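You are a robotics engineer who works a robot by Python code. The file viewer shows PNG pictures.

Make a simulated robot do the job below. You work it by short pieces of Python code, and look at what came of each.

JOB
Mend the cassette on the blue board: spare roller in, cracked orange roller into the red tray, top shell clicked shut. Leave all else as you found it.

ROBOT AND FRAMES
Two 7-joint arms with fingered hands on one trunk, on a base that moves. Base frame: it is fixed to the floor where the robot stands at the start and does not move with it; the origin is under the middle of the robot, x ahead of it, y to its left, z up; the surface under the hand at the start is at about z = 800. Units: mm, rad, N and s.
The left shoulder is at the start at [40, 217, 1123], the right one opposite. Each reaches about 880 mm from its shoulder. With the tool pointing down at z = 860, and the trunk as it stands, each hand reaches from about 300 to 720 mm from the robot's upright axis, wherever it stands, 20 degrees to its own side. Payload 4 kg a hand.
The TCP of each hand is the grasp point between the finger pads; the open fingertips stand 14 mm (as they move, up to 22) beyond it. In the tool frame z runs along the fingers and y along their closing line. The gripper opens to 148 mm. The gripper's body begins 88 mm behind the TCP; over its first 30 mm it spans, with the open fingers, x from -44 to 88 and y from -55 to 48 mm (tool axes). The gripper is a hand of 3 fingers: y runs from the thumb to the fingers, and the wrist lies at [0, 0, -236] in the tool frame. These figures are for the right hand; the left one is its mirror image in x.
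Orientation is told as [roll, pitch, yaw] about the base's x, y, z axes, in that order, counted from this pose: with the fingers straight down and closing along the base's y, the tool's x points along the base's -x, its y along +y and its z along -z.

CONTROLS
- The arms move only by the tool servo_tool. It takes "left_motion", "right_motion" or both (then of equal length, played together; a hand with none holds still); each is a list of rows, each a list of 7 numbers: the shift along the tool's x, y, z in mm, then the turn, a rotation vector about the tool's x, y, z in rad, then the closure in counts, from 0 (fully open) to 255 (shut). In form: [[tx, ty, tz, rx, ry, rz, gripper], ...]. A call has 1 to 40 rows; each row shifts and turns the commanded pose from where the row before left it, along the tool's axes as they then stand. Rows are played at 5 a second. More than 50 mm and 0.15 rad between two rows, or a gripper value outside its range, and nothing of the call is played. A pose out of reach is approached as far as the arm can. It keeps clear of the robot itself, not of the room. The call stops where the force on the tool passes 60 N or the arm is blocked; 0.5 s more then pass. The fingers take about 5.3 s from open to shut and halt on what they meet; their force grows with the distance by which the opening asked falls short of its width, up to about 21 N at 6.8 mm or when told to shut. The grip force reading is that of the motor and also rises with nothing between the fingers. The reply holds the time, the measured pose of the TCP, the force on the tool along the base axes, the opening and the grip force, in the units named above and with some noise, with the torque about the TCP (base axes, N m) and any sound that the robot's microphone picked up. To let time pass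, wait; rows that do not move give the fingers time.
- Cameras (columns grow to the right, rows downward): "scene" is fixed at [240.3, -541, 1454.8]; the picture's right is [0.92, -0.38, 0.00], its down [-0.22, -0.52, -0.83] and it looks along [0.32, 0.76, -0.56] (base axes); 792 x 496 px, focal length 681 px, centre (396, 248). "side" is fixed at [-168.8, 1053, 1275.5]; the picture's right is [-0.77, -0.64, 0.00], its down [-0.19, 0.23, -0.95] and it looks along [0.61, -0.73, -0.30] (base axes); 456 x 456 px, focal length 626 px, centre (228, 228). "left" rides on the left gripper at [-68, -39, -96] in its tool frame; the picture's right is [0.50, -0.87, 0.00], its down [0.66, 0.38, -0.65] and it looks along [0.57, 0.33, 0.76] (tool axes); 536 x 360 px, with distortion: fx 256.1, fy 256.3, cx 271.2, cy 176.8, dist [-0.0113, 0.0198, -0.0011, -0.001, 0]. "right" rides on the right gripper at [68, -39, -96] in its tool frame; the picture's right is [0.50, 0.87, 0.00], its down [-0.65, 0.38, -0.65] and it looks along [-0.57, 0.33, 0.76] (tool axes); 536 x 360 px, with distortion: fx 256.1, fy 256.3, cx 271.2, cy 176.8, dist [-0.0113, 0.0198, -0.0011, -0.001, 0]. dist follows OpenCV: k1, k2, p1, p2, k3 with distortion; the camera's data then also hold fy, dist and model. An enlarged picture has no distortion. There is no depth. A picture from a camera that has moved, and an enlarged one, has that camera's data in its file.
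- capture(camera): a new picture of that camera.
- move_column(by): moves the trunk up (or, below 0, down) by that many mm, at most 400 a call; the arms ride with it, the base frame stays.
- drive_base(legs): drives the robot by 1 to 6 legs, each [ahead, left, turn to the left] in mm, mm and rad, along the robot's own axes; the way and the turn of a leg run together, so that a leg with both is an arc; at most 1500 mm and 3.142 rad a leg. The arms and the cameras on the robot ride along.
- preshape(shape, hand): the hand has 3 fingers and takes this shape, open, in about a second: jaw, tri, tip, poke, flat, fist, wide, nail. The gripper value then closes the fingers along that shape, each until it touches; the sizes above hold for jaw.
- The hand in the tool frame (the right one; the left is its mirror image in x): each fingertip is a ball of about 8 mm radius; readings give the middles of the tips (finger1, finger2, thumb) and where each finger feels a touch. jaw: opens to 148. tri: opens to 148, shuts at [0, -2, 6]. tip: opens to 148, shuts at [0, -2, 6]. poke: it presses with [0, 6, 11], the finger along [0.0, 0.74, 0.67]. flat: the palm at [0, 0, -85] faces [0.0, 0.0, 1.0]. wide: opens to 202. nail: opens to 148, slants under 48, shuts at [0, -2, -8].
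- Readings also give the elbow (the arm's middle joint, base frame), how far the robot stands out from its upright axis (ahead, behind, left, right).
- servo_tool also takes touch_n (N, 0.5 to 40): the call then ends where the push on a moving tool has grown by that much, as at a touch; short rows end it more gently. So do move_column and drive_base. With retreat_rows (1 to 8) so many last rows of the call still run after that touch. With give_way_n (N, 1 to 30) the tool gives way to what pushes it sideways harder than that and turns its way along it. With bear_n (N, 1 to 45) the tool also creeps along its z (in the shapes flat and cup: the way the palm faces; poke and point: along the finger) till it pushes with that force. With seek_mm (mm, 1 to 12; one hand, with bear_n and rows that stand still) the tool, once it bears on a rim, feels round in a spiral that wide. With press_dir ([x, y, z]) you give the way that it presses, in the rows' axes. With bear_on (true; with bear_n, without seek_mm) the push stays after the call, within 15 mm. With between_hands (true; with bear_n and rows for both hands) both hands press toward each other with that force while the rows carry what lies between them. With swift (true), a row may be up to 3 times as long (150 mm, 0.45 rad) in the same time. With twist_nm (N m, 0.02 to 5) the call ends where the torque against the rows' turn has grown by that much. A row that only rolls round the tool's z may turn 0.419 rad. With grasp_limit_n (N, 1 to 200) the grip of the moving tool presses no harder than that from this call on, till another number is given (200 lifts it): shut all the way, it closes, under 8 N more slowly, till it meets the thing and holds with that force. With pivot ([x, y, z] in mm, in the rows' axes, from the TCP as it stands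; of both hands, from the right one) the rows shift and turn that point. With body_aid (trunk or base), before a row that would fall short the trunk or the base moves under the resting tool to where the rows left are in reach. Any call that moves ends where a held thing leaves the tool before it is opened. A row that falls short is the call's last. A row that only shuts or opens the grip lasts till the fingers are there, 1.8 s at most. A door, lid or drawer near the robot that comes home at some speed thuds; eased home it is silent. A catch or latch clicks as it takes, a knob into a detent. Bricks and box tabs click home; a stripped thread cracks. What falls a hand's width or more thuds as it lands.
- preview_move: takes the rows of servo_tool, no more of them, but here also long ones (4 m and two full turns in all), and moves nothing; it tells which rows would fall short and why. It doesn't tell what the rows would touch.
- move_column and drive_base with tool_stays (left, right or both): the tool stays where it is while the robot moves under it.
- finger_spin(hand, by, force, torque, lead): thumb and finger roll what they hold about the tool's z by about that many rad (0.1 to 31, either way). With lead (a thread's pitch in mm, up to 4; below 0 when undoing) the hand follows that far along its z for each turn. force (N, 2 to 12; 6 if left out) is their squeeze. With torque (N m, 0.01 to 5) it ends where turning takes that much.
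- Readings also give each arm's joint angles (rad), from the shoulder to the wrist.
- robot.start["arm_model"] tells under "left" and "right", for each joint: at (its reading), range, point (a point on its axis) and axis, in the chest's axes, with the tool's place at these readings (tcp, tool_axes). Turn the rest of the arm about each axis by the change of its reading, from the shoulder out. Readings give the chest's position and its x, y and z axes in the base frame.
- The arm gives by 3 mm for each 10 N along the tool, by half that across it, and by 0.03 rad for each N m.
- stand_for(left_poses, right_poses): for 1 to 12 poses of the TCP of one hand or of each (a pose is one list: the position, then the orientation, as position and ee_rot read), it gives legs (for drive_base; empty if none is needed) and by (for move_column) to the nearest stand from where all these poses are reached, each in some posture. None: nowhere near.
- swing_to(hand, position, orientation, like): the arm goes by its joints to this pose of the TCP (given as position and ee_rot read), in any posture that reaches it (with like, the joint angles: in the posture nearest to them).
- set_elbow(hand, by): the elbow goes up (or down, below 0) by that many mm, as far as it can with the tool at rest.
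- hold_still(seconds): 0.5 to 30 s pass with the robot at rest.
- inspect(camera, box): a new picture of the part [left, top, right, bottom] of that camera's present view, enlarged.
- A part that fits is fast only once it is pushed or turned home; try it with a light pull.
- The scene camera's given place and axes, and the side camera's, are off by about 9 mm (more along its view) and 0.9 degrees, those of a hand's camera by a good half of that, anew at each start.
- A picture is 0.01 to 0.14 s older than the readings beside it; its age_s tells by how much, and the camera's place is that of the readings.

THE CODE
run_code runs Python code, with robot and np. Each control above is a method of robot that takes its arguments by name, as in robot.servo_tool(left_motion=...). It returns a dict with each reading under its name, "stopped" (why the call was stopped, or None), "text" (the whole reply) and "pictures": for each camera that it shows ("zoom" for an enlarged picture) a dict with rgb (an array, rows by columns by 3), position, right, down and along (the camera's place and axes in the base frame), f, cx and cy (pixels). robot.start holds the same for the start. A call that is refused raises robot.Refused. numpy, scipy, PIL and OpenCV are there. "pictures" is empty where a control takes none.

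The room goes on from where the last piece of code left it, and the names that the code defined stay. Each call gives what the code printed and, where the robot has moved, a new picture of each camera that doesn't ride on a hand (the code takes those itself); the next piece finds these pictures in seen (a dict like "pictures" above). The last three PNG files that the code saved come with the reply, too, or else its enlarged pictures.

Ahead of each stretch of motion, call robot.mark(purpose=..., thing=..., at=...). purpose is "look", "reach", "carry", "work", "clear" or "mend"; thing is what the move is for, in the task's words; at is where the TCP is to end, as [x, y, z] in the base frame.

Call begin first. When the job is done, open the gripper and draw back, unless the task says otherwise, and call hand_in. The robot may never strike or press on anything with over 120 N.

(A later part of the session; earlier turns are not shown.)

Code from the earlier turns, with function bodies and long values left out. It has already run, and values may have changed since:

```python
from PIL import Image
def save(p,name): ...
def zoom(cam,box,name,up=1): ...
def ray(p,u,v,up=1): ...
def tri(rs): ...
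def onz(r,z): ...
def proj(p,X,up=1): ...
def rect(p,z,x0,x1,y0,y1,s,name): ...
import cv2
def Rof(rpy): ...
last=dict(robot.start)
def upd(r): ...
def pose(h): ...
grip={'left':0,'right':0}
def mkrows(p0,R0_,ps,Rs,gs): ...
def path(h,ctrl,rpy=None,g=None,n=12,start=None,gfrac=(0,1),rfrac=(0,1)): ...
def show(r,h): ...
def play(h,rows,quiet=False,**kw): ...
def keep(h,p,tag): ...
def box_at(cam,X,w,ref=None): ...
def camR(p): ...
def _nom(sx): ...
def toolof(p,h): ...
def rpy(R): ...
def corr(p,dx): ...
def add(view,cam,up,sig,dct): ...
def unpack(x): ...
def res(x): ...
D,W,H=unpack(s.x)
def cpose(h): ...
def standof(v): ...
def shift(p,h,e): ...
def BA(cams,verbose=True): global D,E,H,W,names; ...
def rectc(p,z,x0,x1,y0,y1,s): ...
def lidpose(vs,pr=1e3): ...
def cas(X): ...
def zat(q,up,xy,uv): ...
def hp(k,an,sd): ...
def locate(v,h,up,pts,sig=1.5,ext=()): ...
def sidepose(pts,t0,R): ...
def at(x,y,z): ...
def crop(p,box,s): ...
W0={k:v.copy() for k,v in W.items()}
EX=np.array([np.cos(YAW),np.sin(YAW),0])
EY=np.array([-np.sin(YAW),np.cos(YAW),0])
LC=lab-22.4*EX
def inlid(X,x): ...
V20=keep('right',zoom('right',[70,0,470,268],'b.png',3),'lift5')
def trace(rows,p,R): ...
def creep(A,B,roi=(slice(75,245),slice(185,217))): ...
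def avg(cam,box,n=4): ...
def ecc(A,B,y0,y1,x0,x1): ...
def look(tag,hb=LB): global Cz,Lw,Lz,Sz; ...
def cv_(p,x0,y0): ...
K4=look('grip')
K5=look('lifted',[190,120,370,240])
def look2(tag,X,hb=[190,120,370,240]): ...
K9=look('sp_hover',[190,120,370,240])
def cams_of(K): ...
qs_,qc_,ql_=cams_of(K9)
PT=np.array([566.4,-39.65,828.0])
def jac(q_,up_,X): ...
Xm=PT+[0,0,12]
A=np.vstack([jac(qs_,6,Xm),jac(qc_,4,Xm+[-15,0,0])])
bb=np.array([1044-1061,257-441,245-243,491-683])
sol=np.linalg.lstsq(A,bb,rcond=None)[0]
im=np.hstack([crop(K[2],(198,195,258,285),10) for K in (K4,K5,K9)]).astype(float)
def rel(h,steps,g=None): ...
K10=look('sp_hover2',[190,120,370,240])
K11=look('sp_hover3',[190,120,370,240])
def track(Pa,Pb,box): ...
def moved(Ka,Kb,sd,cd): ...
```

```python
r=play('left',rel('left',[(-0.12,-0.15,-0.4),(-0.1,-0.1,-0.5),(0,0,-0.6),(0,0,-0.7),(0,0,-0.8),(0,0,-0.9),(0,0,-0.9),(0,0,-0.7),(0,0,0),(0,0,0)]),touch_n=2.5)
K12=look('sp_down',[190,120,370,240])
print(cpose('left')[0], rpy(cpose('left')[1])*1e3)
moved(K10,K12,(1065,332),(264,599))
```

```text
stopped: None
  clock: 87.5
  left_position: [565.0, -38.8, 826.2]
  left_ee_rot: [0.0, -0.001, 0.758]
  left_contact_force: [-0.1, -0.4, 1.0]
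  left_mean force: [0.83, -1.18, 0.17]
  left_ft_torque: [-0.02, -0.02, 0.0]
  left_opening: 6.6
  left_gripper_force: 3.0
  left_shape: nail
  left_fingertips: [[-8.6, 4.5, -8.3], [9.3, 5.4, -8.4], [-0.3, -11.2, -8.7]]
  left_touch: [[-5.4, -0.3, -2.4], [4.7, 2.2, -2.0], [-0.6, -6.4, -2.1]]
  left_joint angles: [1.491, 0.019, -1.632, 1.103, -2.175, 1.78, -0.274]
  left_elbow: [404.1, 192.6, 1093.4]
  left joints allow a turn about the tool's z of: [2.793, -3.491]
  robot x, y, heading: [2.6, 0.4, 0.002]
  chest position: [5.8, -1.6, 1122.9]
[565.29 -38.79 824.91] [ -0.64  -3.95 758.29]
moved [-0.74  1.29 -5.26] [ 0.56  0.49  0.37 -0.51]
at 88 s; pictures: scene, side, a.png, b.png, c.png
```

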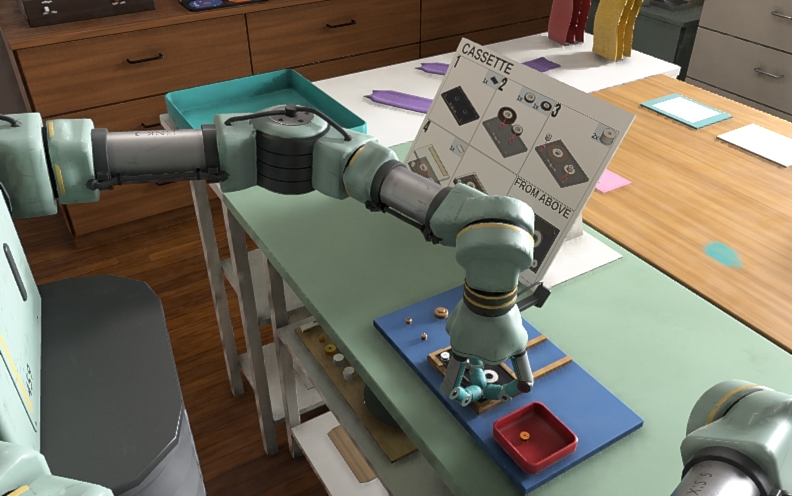

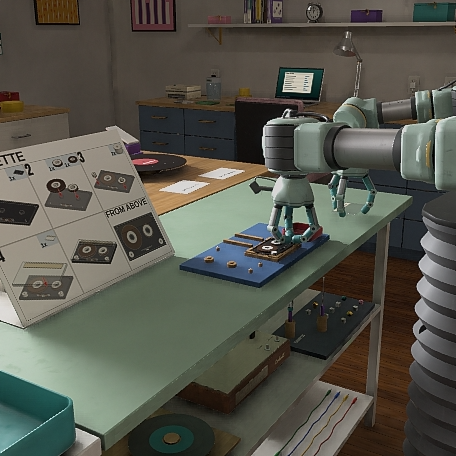

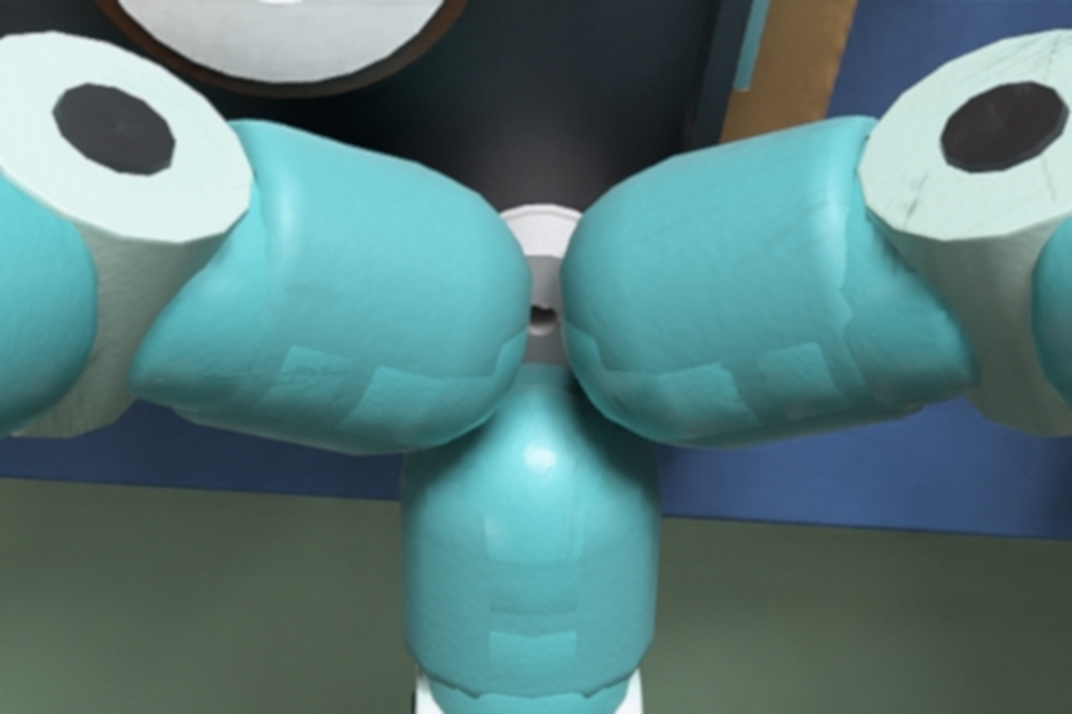

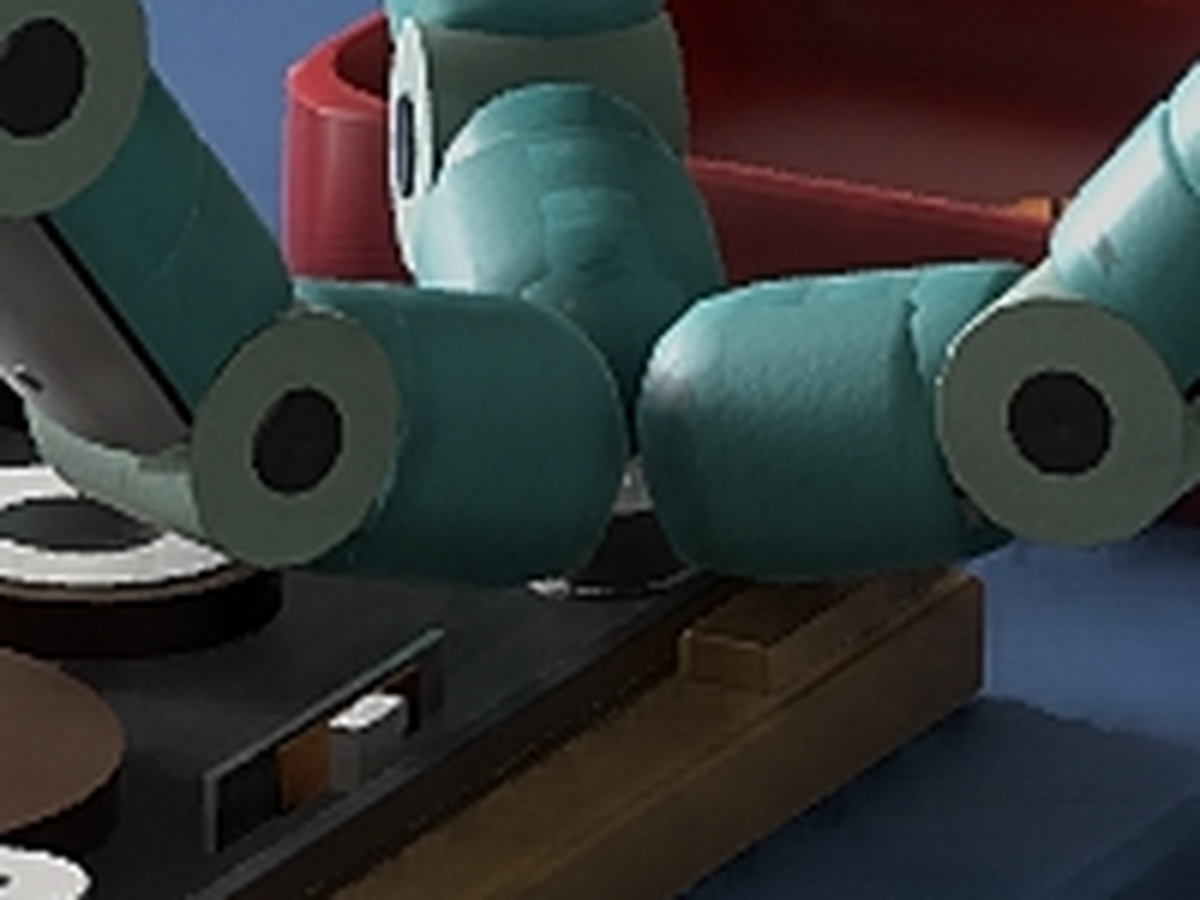

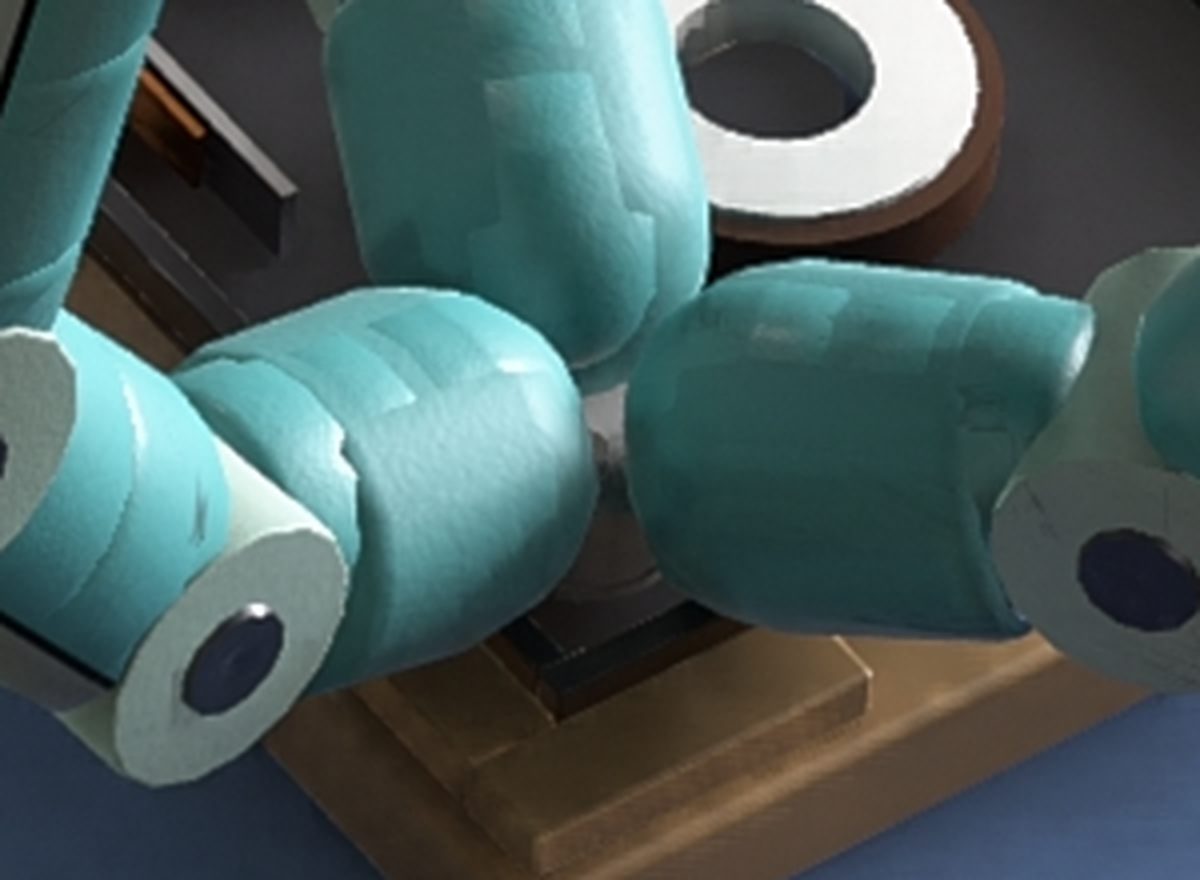

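```python
r=play('left',rel('left',[(0.15,-0.25,-0.4),(0.15,-0.2,-0.4)]),touch_n=3,quiet=True); print(r['stopped'],r['left_position'],r['left_contact_force'])
robot.mark(purpose="clear",thing="spare roller",at=[566,-39.5,850])
rows=rel('left',[(0,0,0)]*3,g=232)+rel('left',[(0,0,1.5),(0,0,3),(0,0,5),(0,0,7),(0,0,8)],g=232)
r=play('left',rows)
K13=look('sp_rel',[190,120,370,240])
zoom('scene',[416,325,548,420],'c.png',1.6);
```

```text
None [565.6, -39.2, 825.1] [-0.8, -0.4, -0.1]
stopped: None
  clock: 91.0
  left_position: [566.5, -40.4, 847.5]
  left_ee_rot: [0.0, -0.001, 0.758]
  left_contact_force: [0.5, 0.3, -0.6]
  left_ft_torque: [-0.02, -0.02, 0.02]
  left_opening: 12.7
  left_gripper_force: 0.1
  left_shape: nail
  left_fingertips: [[-12.6, 6.7, -7.4], [13.2, 6.9, -7.9], [1.2, -14.0, -7.8]]
  left_joint angles: [1.532, 0.021, -1.628, 1.11, -2.152, 1.812, -0.288]
  left_elbow: [405.4, 194.4, 1109.9]
  left joints allow a turn about the tool's z of: [2.793, -3.491]
  robot x, y, heading: [2.6, 0.4, 0.002]
  chest position: [5.7, -1.5, 1122.9]
at 91 s; pictures: scene, side, a.png, b.png, c.png
```

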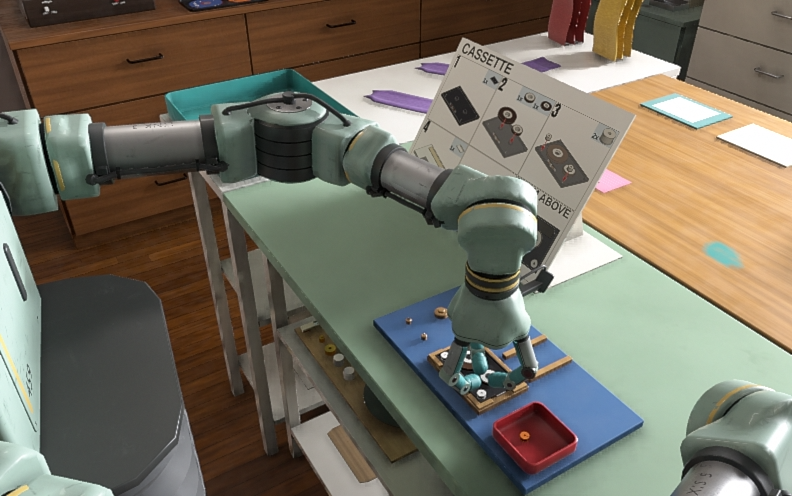

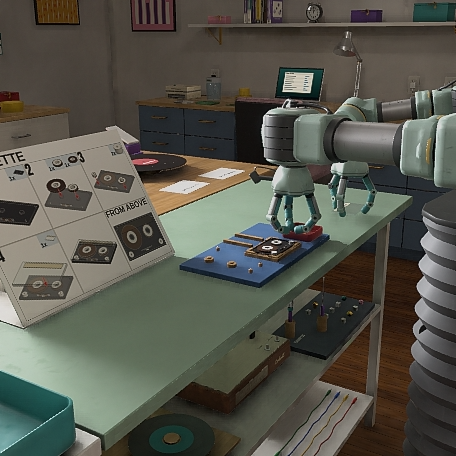

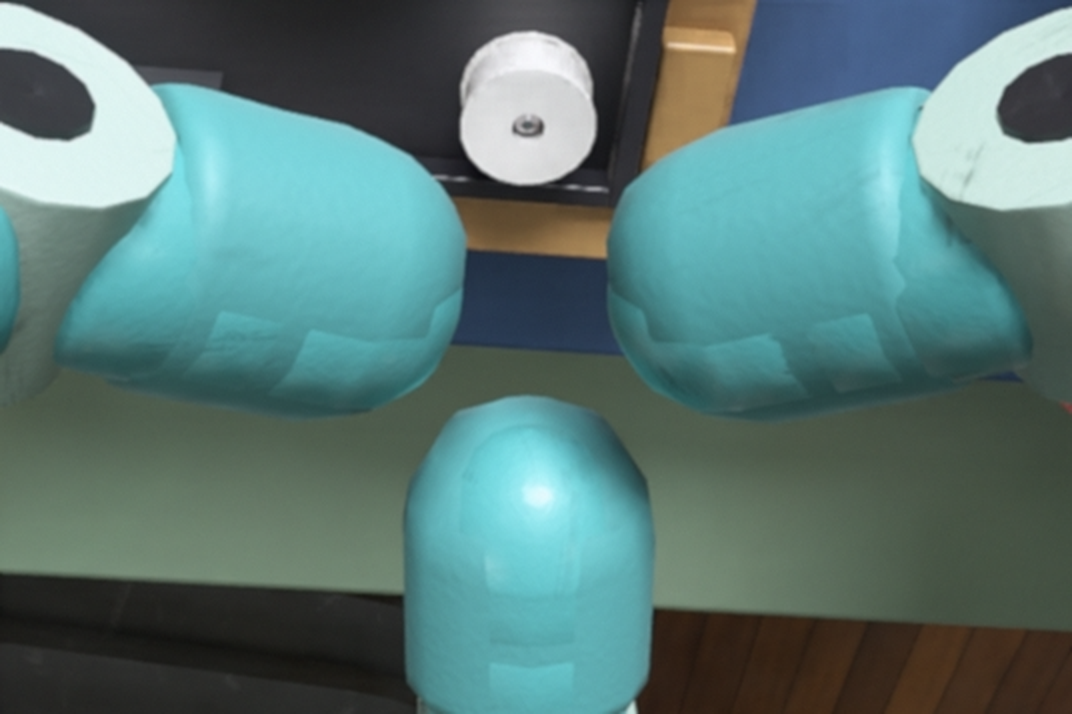

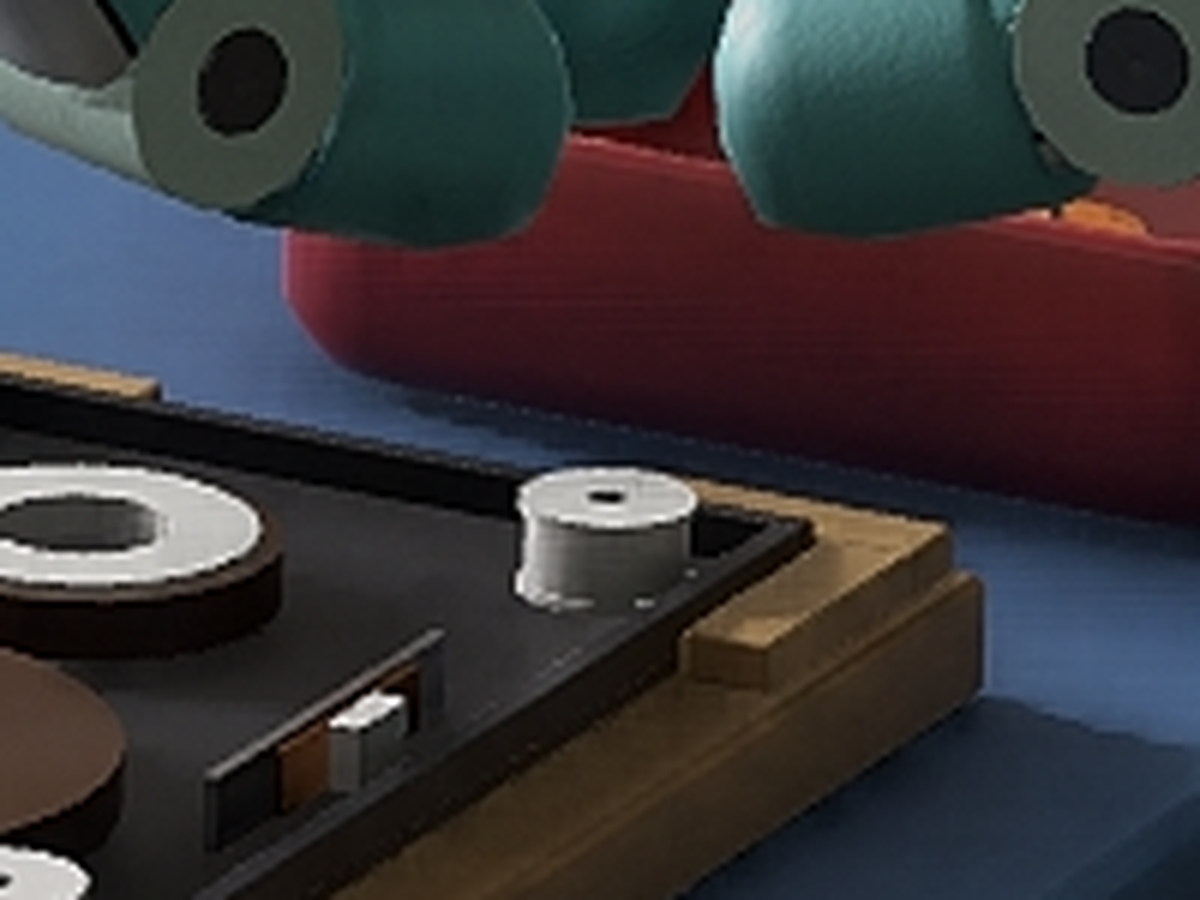

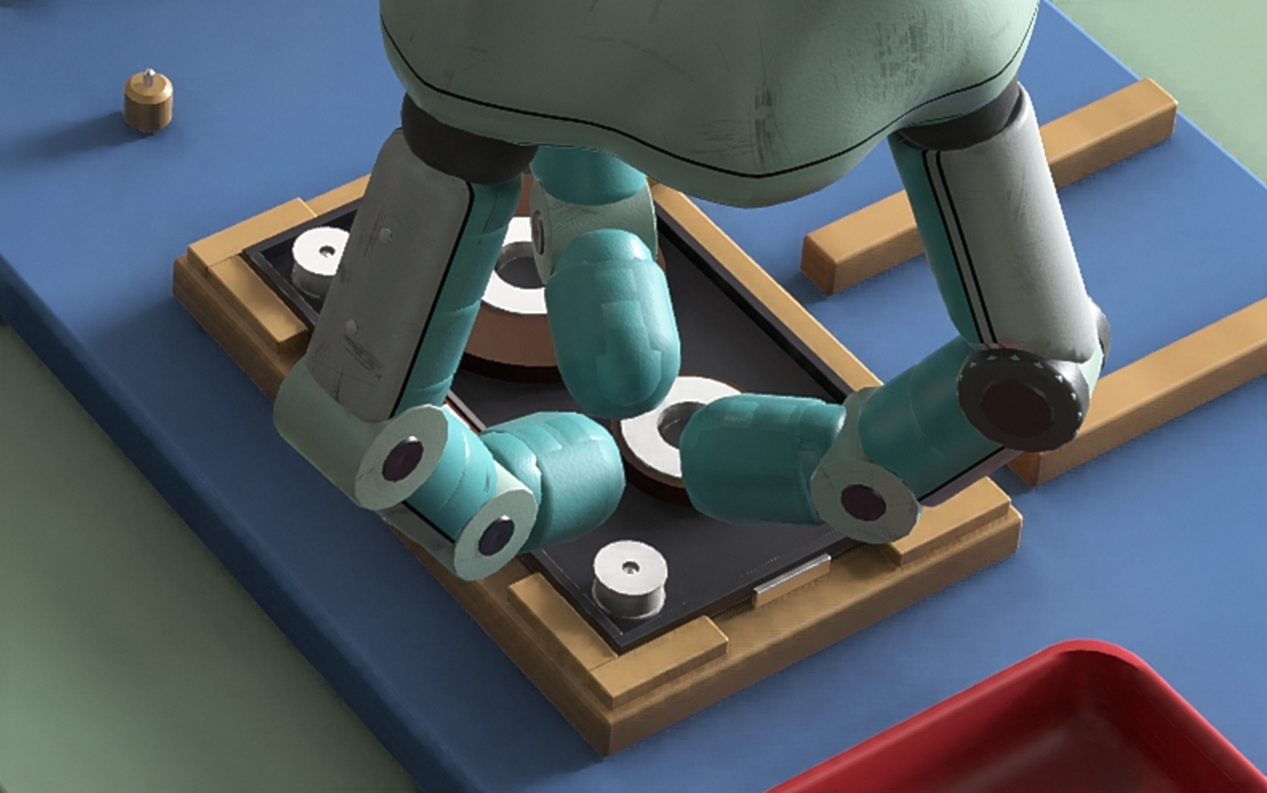

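```python
V30=keep('right',zoom('right',[70,0,470,268],'a.png',3),'held30')
print(pose('right')[0],rpy(pose('right')[1]),cpose('right')[0],rpy(cpose('right')[1]))
for k in last:
    if k.startswith('right'): print(k,last[k])
Image.fromarray(np.asarray(V20['rgb']).astype(np.uint8)).resize((1608,1077),Image.LANCZOS).save('b.png')
for k in W: print(k,cas(W[k]), cas(W0[k]) if k in W0 else '')
print(LC,cas(LC))
```

```text
[ 603.3 -351.9  826.9] [-0.   -0.    1.23] [ 604.05 -351.2   827.44] [-0.   -0.    1.23]
right_position [603.3, -351.9, 826.9]
right_ee_rot [-0.003, -0.004, 1.225]
right_contact_force [-0.6, 0.7, 1.1]
right_ft_torque [0.01, -0.01, 0.03]
right_opening 68.5
right_gripper_force 5.5
right_shape jaw
right_fingertips [[38.1, 20.7, 6.2], [-31.7, 17.5, 4.2], [0.8, -43.6, 6.1]]
right_joint angles [1.55, 0.717, -1.737, 1.138, -2.016, 1.669, 0.257]
right_elbow [334.4, -436.4, 1114.6]
right joints allow a turn about the tool's z of [3.142, -3.142]
right_mean force [0.01, -0.21, 0.01]
right_touch [[35.0, 15.9, 6.2], [-25.3, 14.7, 4.3], [2.6, -37.8, 6.0]]
right hand out of reach, approached as far as the arm can row 9 (row 9: the arm is stretched; short by 14.0 mm and 0.0 rad)
cFL [ 37.75  55.7  824.36] [ 37.98  55.54 824.25]
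cNL [-37.9   55.3  824.98] [-37.6   55.02 824.83]
cNR [-38.12 -55.68 824.35] 
hubL [  3.75  21.17 827.59] [  4.05  21.01 827.47]
hubL2 [  3.83  21.11 827.54] 
hubS [  3.77 -20.94 827.47] [  4.14 -21.09 827.38]
hubS2 [  3.94 -20.78 827.41] 
labFL [ 28.6   43.1  830.43] [ 28.85  42.94 830.31]
labFR [ 28.46 -42.64 830.39] [ 28.89 -42.77 830.35]
labNL [ 15.69  42.83 830.45] [ 15.95  42.67 830.32]
labNR [ 15.48 -42.7  830.6 ] [ 15.91 -42.84 830.54]
n1 [-37.99 -30.04 824.71] [-37.65 -30.26 824.68]
n2 [-16.11 -55.18 823.91] [-15.91 -55.45 824.26]
n3 [ 15.98 -55.61 824.68] [ 16.46 -55.84 824.6 ]
n4 [ 37.92  30.91 823.67] [ 38.13  30.71 823.67]
n5 [ 16.4   55.86 824.23] [ 16.63  55.67 824.1 ]
n6 [-16.31  55.62 824.26] 
orange [-22.43 -39.38 828.17] [-22.06 -39.56 828.13]
orange2 [-22.89 -39.4  828.5 ] 
peg [-19.51  93.94 824.25] [-19.37  93.65 823.99]
sh1 [-23.43 -14.79 827.51] [-23.12 -14.96 827.5 ]
sh2 [-23.56  15.25 827.51] [-23.27  15.06 827.4 ]
spare [-19.37 133.88 827.16] [-19.4  133.65 826.91]
white [-22.43  39.73 828.43] [-22.18  39.55 828.28]
white2 [-21.94  39.75 828.41] 
[583.13   2.82 830.38] [  0.     0.   830.38]
at 91 s; pictures: a.png, b.png
```

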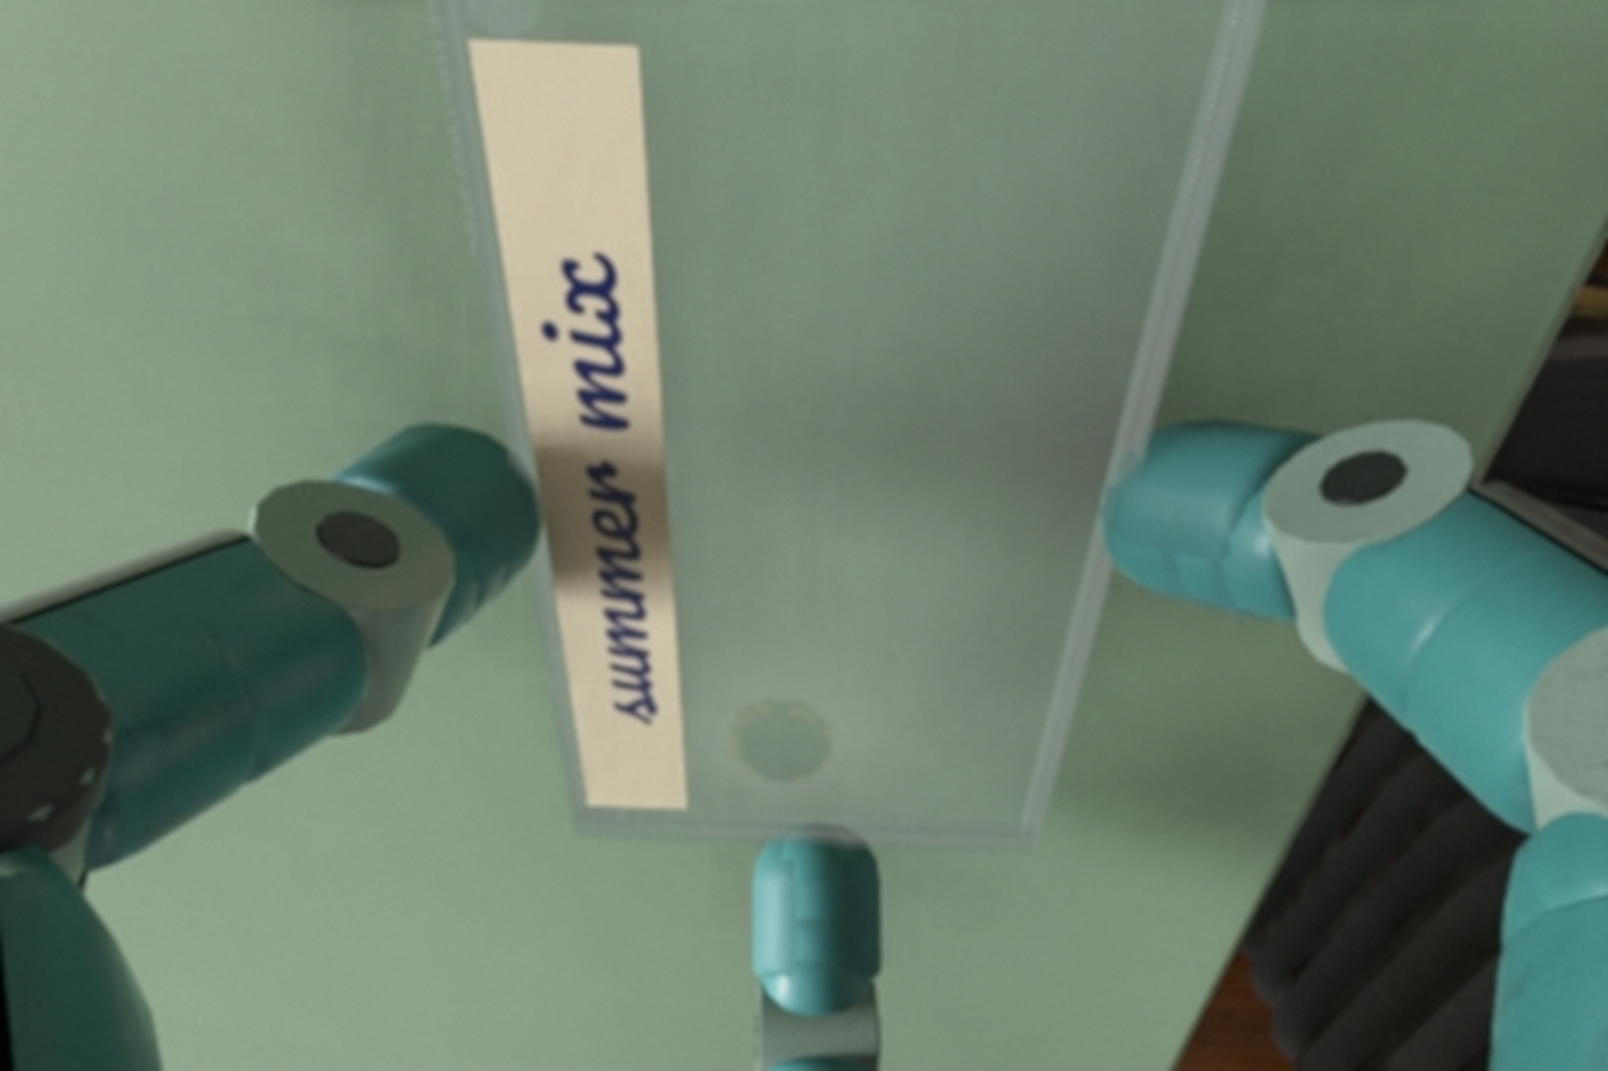

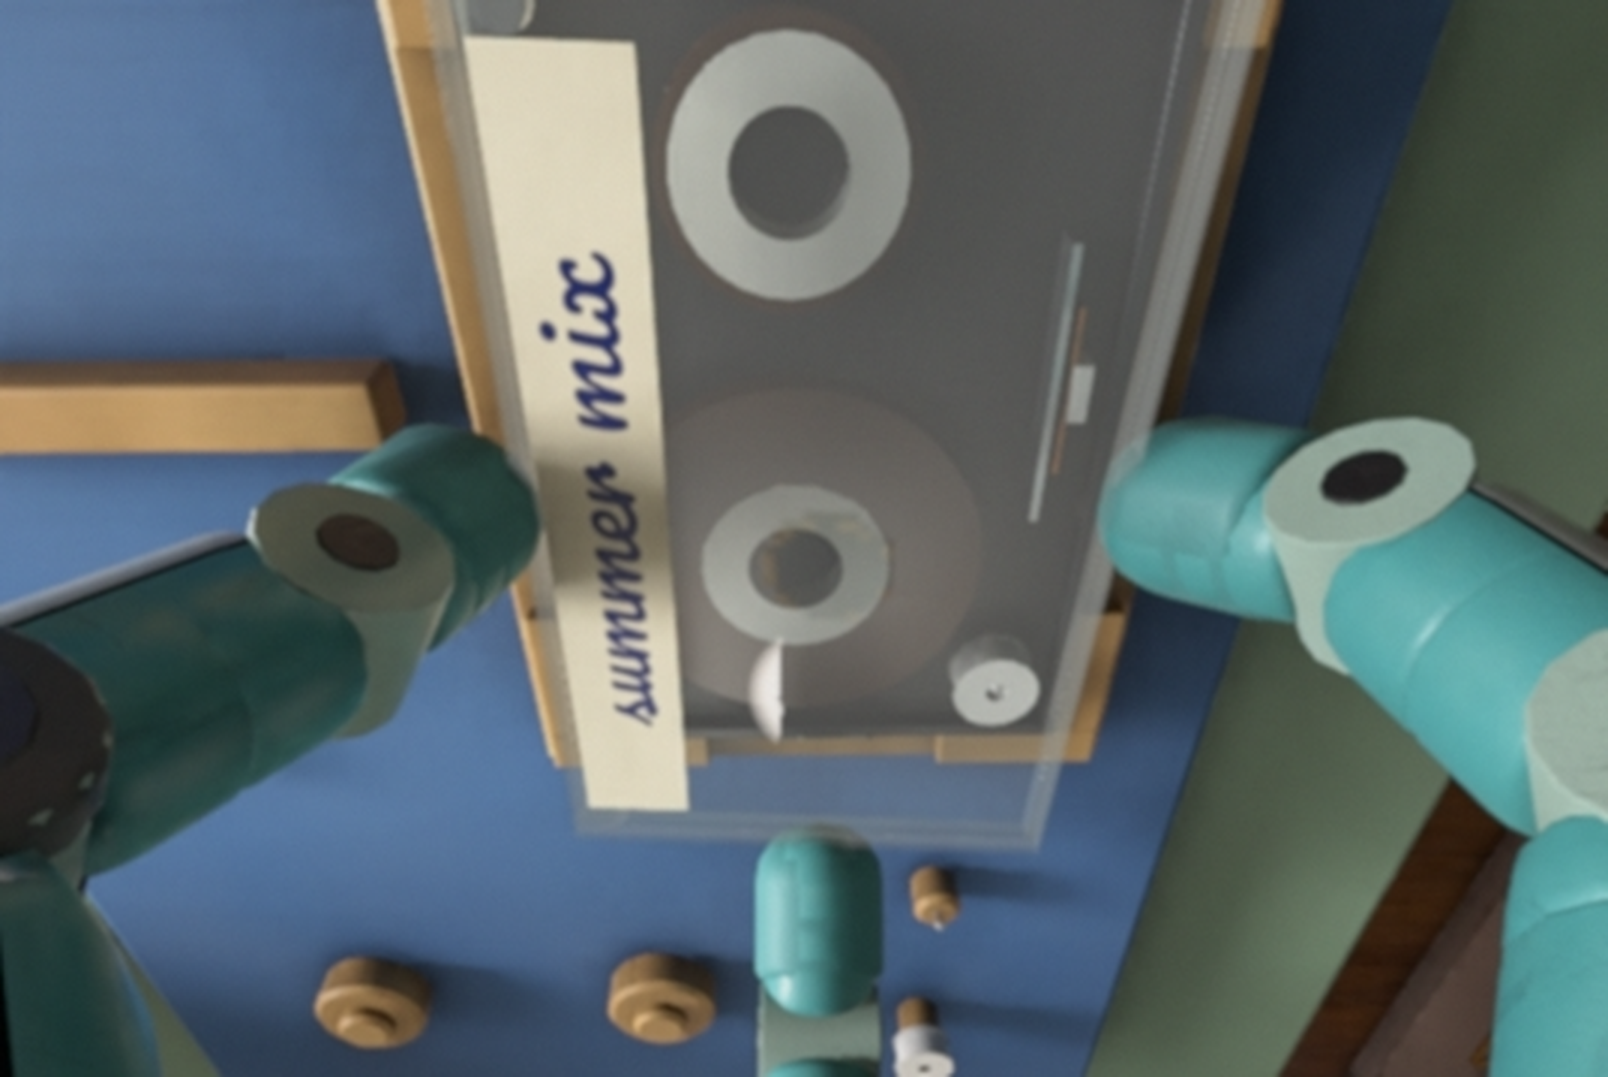

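```python
for nm in ['xl','x6','x7','x9','x10','x16','x17','x18','x20']:
    x=globals()[nm]; print(nm,np.round([x[:3]@EX,x[:3]@EY,x[2]],2),np.round([x[3:]@EX,x[3:]@EY,x[5]],1))
zoom('right',[110,0,290,120],'a.png',2.5)
zoom('side',box_at('side',np.array([604,-371,820.]),76),'b.png',2.5)
zoom('side',[5,245,85,325],'c.png',2.5)
print(robot.start['left_position'],robot.start['left_ee_rot'],robot.start['right_position'],robot.start['right_ee_rot'])
```

```text
xl [-1.39  5.93 -0.61] [  0.3 -20.7  92.7]
x6 [-0.13  3.46 -0.19] [ 0.9 -1.4 56.7]
x7 [ 0.32  4.11 -0.15] [ 1.3 -1.5 52.7]
x9 [ 0.25  2.9  -0.21] [-1.3 -3.3 45.1]
x10 [-0.1   2.78 -0.09] [ 1.3  3.6 65.9]
x16 [2.49 9.38 0.53] [-30.6  10.2  -5.8]
x17 [ 1.16 10.58  1.24] [ -9.6  36.9 -33.5]
x18 [ 1.16 11.26  1.17] [ -7.1  24.2 -49.4]
x20 [ 1.17 10.84  6.21] [ -5.3  37.9 -34.2]
[424.9, 153.1, 1008.7] [0.0, 0.001, 0.0] [494.1, -250.4, 1041.9] [0.002, 0.002, 0.0]
at 91 s; pictures: a.png, b.png, c.png
```

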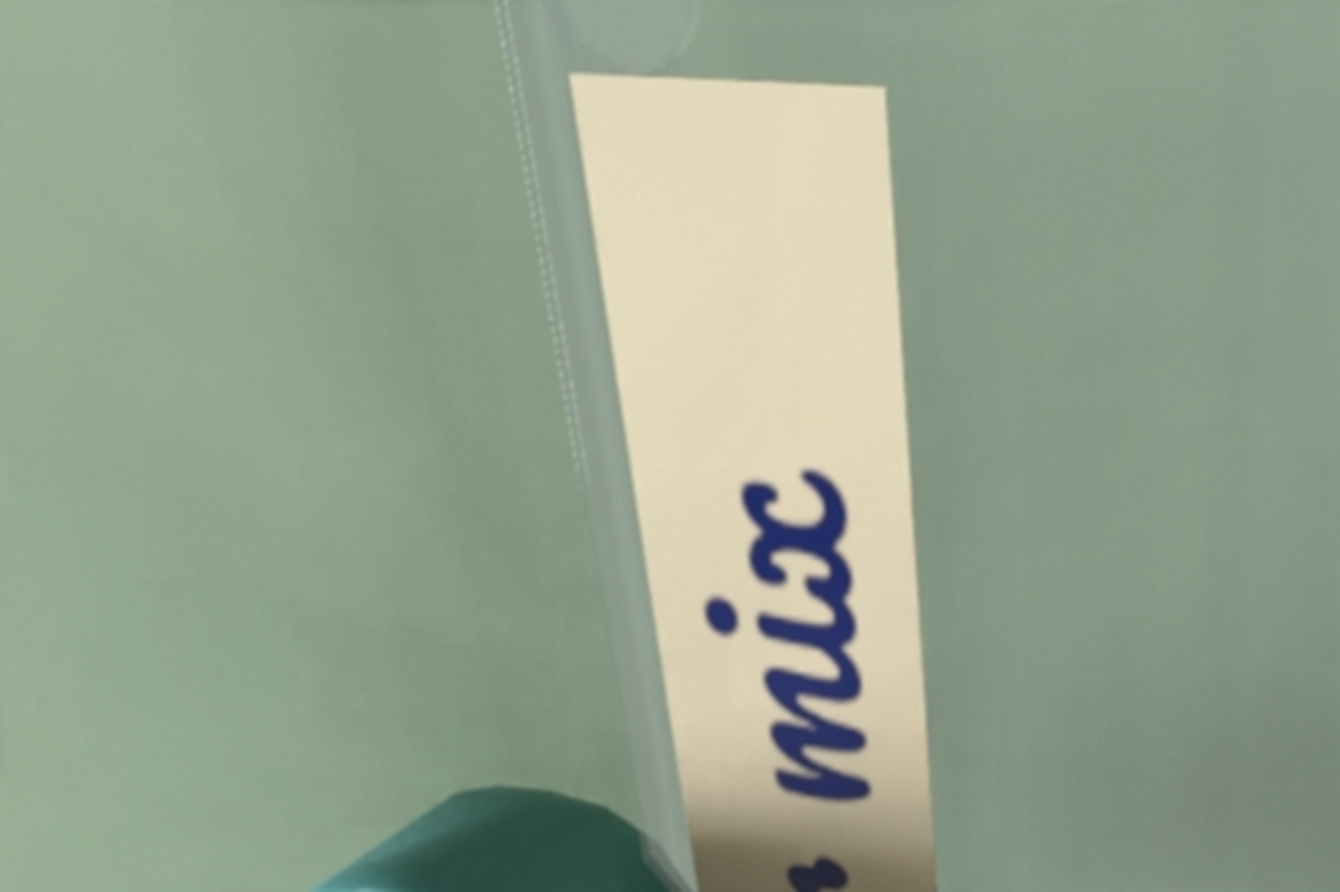

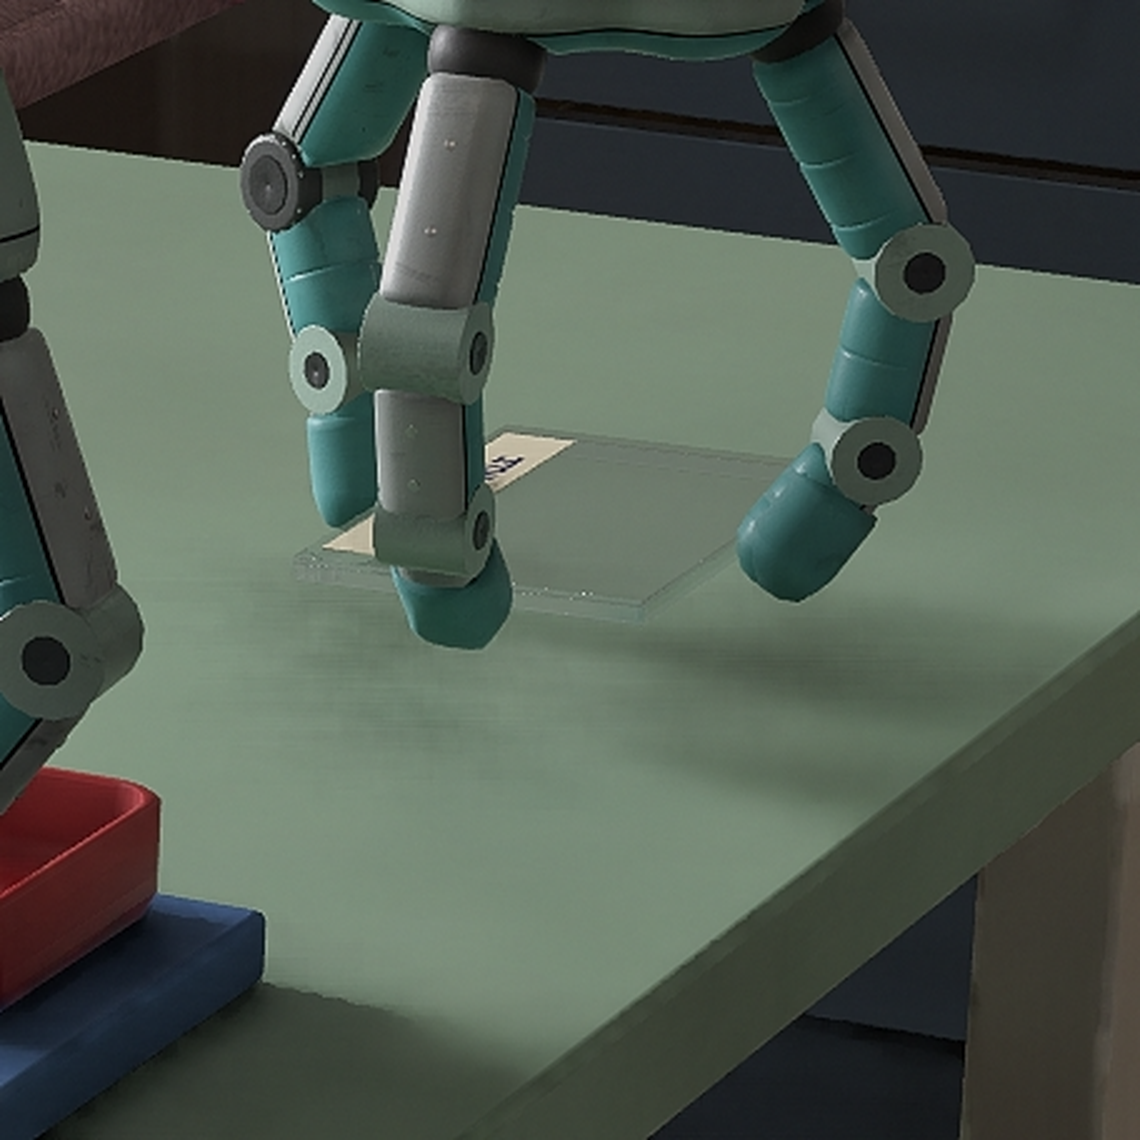

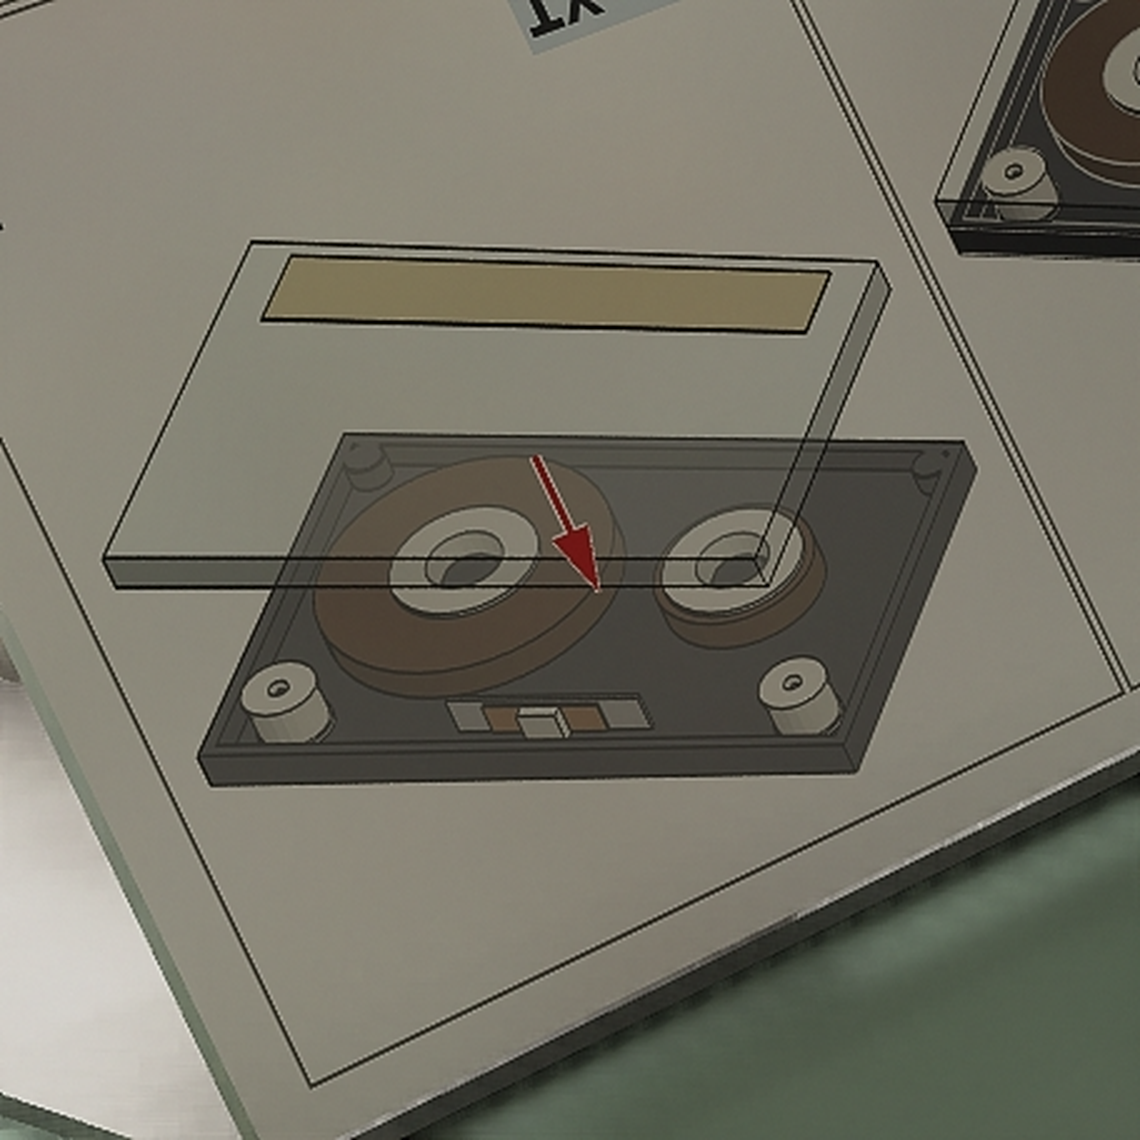

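```python
pL=pose('left')[0]; pR=(pose('right')[0]+cpose('right')[0])/2
tgR=at(-0.8,20.6,844.0); tgL=np.array([425,165,1005.])
N=22
rowsL=path('left',[pL+[-10,30,70],tgL],n=15,g=60,gfrac=(0.15,1))
rowsL+= [[0,0,0,0,0,0,max(0,60-12*(i+1))] for i in range(N-15)]
rowsR=path('right',[pR+[0,0,68],tgR+[0,-10,48],tgR],rpy=[0,0,1.225],n=N,start=(pR,pose('right')[1]))
TL=trace(rowsL,*pose('left')); TRr=trace(rowsR,pR,pose('right')[1])
print(np.c_[TL,TRr,np.linalg.norm((TL-TRr)[:,:2],axis=1)].round(0))
pv=robot.preview_move(left_motion=rowsL,right_motion=rowsR); print(pv['text'])
print(max(np.linalg.norm(r_[:3]) for r_ in rowsL+rowsR), set(r_[6] for r_ in rowsR))
```

```text
[[ -23.  -39.  849.  -33. -353.  828.  314.]
 [ -24.  -37.  854.  -32. -353.  832.  316.]
 [ -25.  -32.  862.  -32. -351.  837.  319.]
 [ -28.  -24.  873.  -32. -346.  843.  321.]
 [ -32.  -13.  885.  -31. -336.  850.  323.]
 [ -39.    2.  899.  -30. -321.  857.  323.]
 [ -48.   21.  914.  -28. -301.  864.  322.]
 [ -59.   43.  930.  -26. -274.  870.  319.]
 [ -71.   68.  946.  -23. -243.  874.  315.]
 [ -85.   95.  961.  -20. -207.  878.  309.]
 [ -99.  121.  975.  -17. -170.  879.  303.]
 [-112.  146.  987.  -14. -133.  879.  295.]
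 [-122.  166.  997.  -11.  -97.  877.  285.]
 [-130.  179. 1003.   -8.  -65.  874.  272.]
 [-132.  184. 1005.   -6.  -38.  870.  255.]
 [-132.  184. 1005.   -4.  -16.  866.  237.]
 [-132.  184. 1005.   -3.   -0.  861.  225.]
 [-132.  184. 1005.   -2.   10.  856.  217.]
 [-132.  184. 1005.   -1.   16.  851.  213.]
 [-132.  184. 1005.   -1.   19.  847.  211.]
 [-132.  184. 1005.   -1.   20.  845.  210.]
 [-132.  184. 1005.   -1.   21.  844.  210.]]
every row is in reach
left fingertips at the last pose, as now bent (base frame): [[428.0, 180.0, 1014.0], [409.0, 162.0, 1014.0], [433.0, 156.0, 1014.0]]
right fingertips at the last pose, as now bent (base frame): [[546.0, -6.0, 838.0], [573.0, 59.0, 839.0], [619.0, 9.0, 838.0]]
37.62254328388832 {144.0}
at 91 s; pictures: scene, side
```

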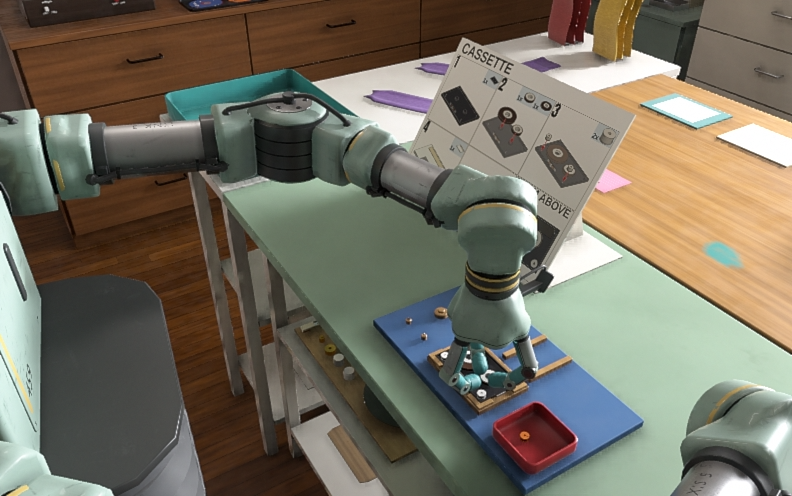

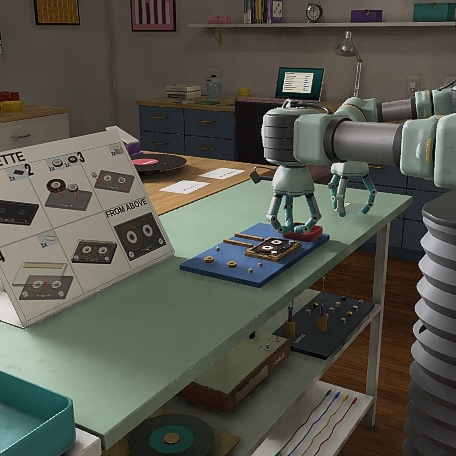

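```python
robot.mark(purpose="carry",thing="top shell",at=[float(v_) for v_ in at(-0.8,20.6,837)])
r=upd(robot.servo_tool(left_motion=rowsL,right_motion=rowsR)); grip['left']=rowsL[-1][6]; show(r,'right')
def lookR(tag):
    V=keep('right',zoom('right',[70,0,470,268],'a.png',3),tag)
    S=zoom('side',[236,210,312,276],'b.png',2.5)
    C=zoom('scene',[416,330,548,413],'c.png',2)
    return V,S,C
M1=lookR('lid_hover')
print(r['left_position'],r['left_opening'],cas(cpose('right')[0]))
```

```text
stopped: None
  clock: 96.8
  right_position: [579.1, 23.1, 844.1]
  right_ee_rot: [0.0, -0.001, 1.226]
  right_contact_force: [0.1, 0.0, 0.2]
  right_ft_torque: [0.02, 0.01, 0.03]
  right_opening: 68.5
  right_gripper_force: 5.4
  right_shape: jaw
  right_fingertips: [[38.1, 20.7, 6.2], [-31.7, 17.5, 4.2], [0.8, -43.6, 6.1]]
  right_touch: [[35.2, 16.8, 5.8], [-25.6, 14.5, 5.0], [3.3, -37.4, 6.1]]
  right_joint angles: [1.55, 0.037, -1.684, 1.07, -2.08, 1.756, 0.836]
  right_elbow: [408.6, -196.7, 1114.2]
  left joints allow a turn about the tool's z of: [2.793, -3.665]
  right joints allow a turn about the tool's z of: [2.443, -3.84]
  robot x, y, heading: [2.6, 0.4, 0.002]
  chest position: [5.7, 0.6, 1121.5]
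[422.8, 164.0, 1006.9] 147.8 [  0.54  21.65 844.17]
at 97 s; pictures: scene, side, a.png, b.png, c.png
```

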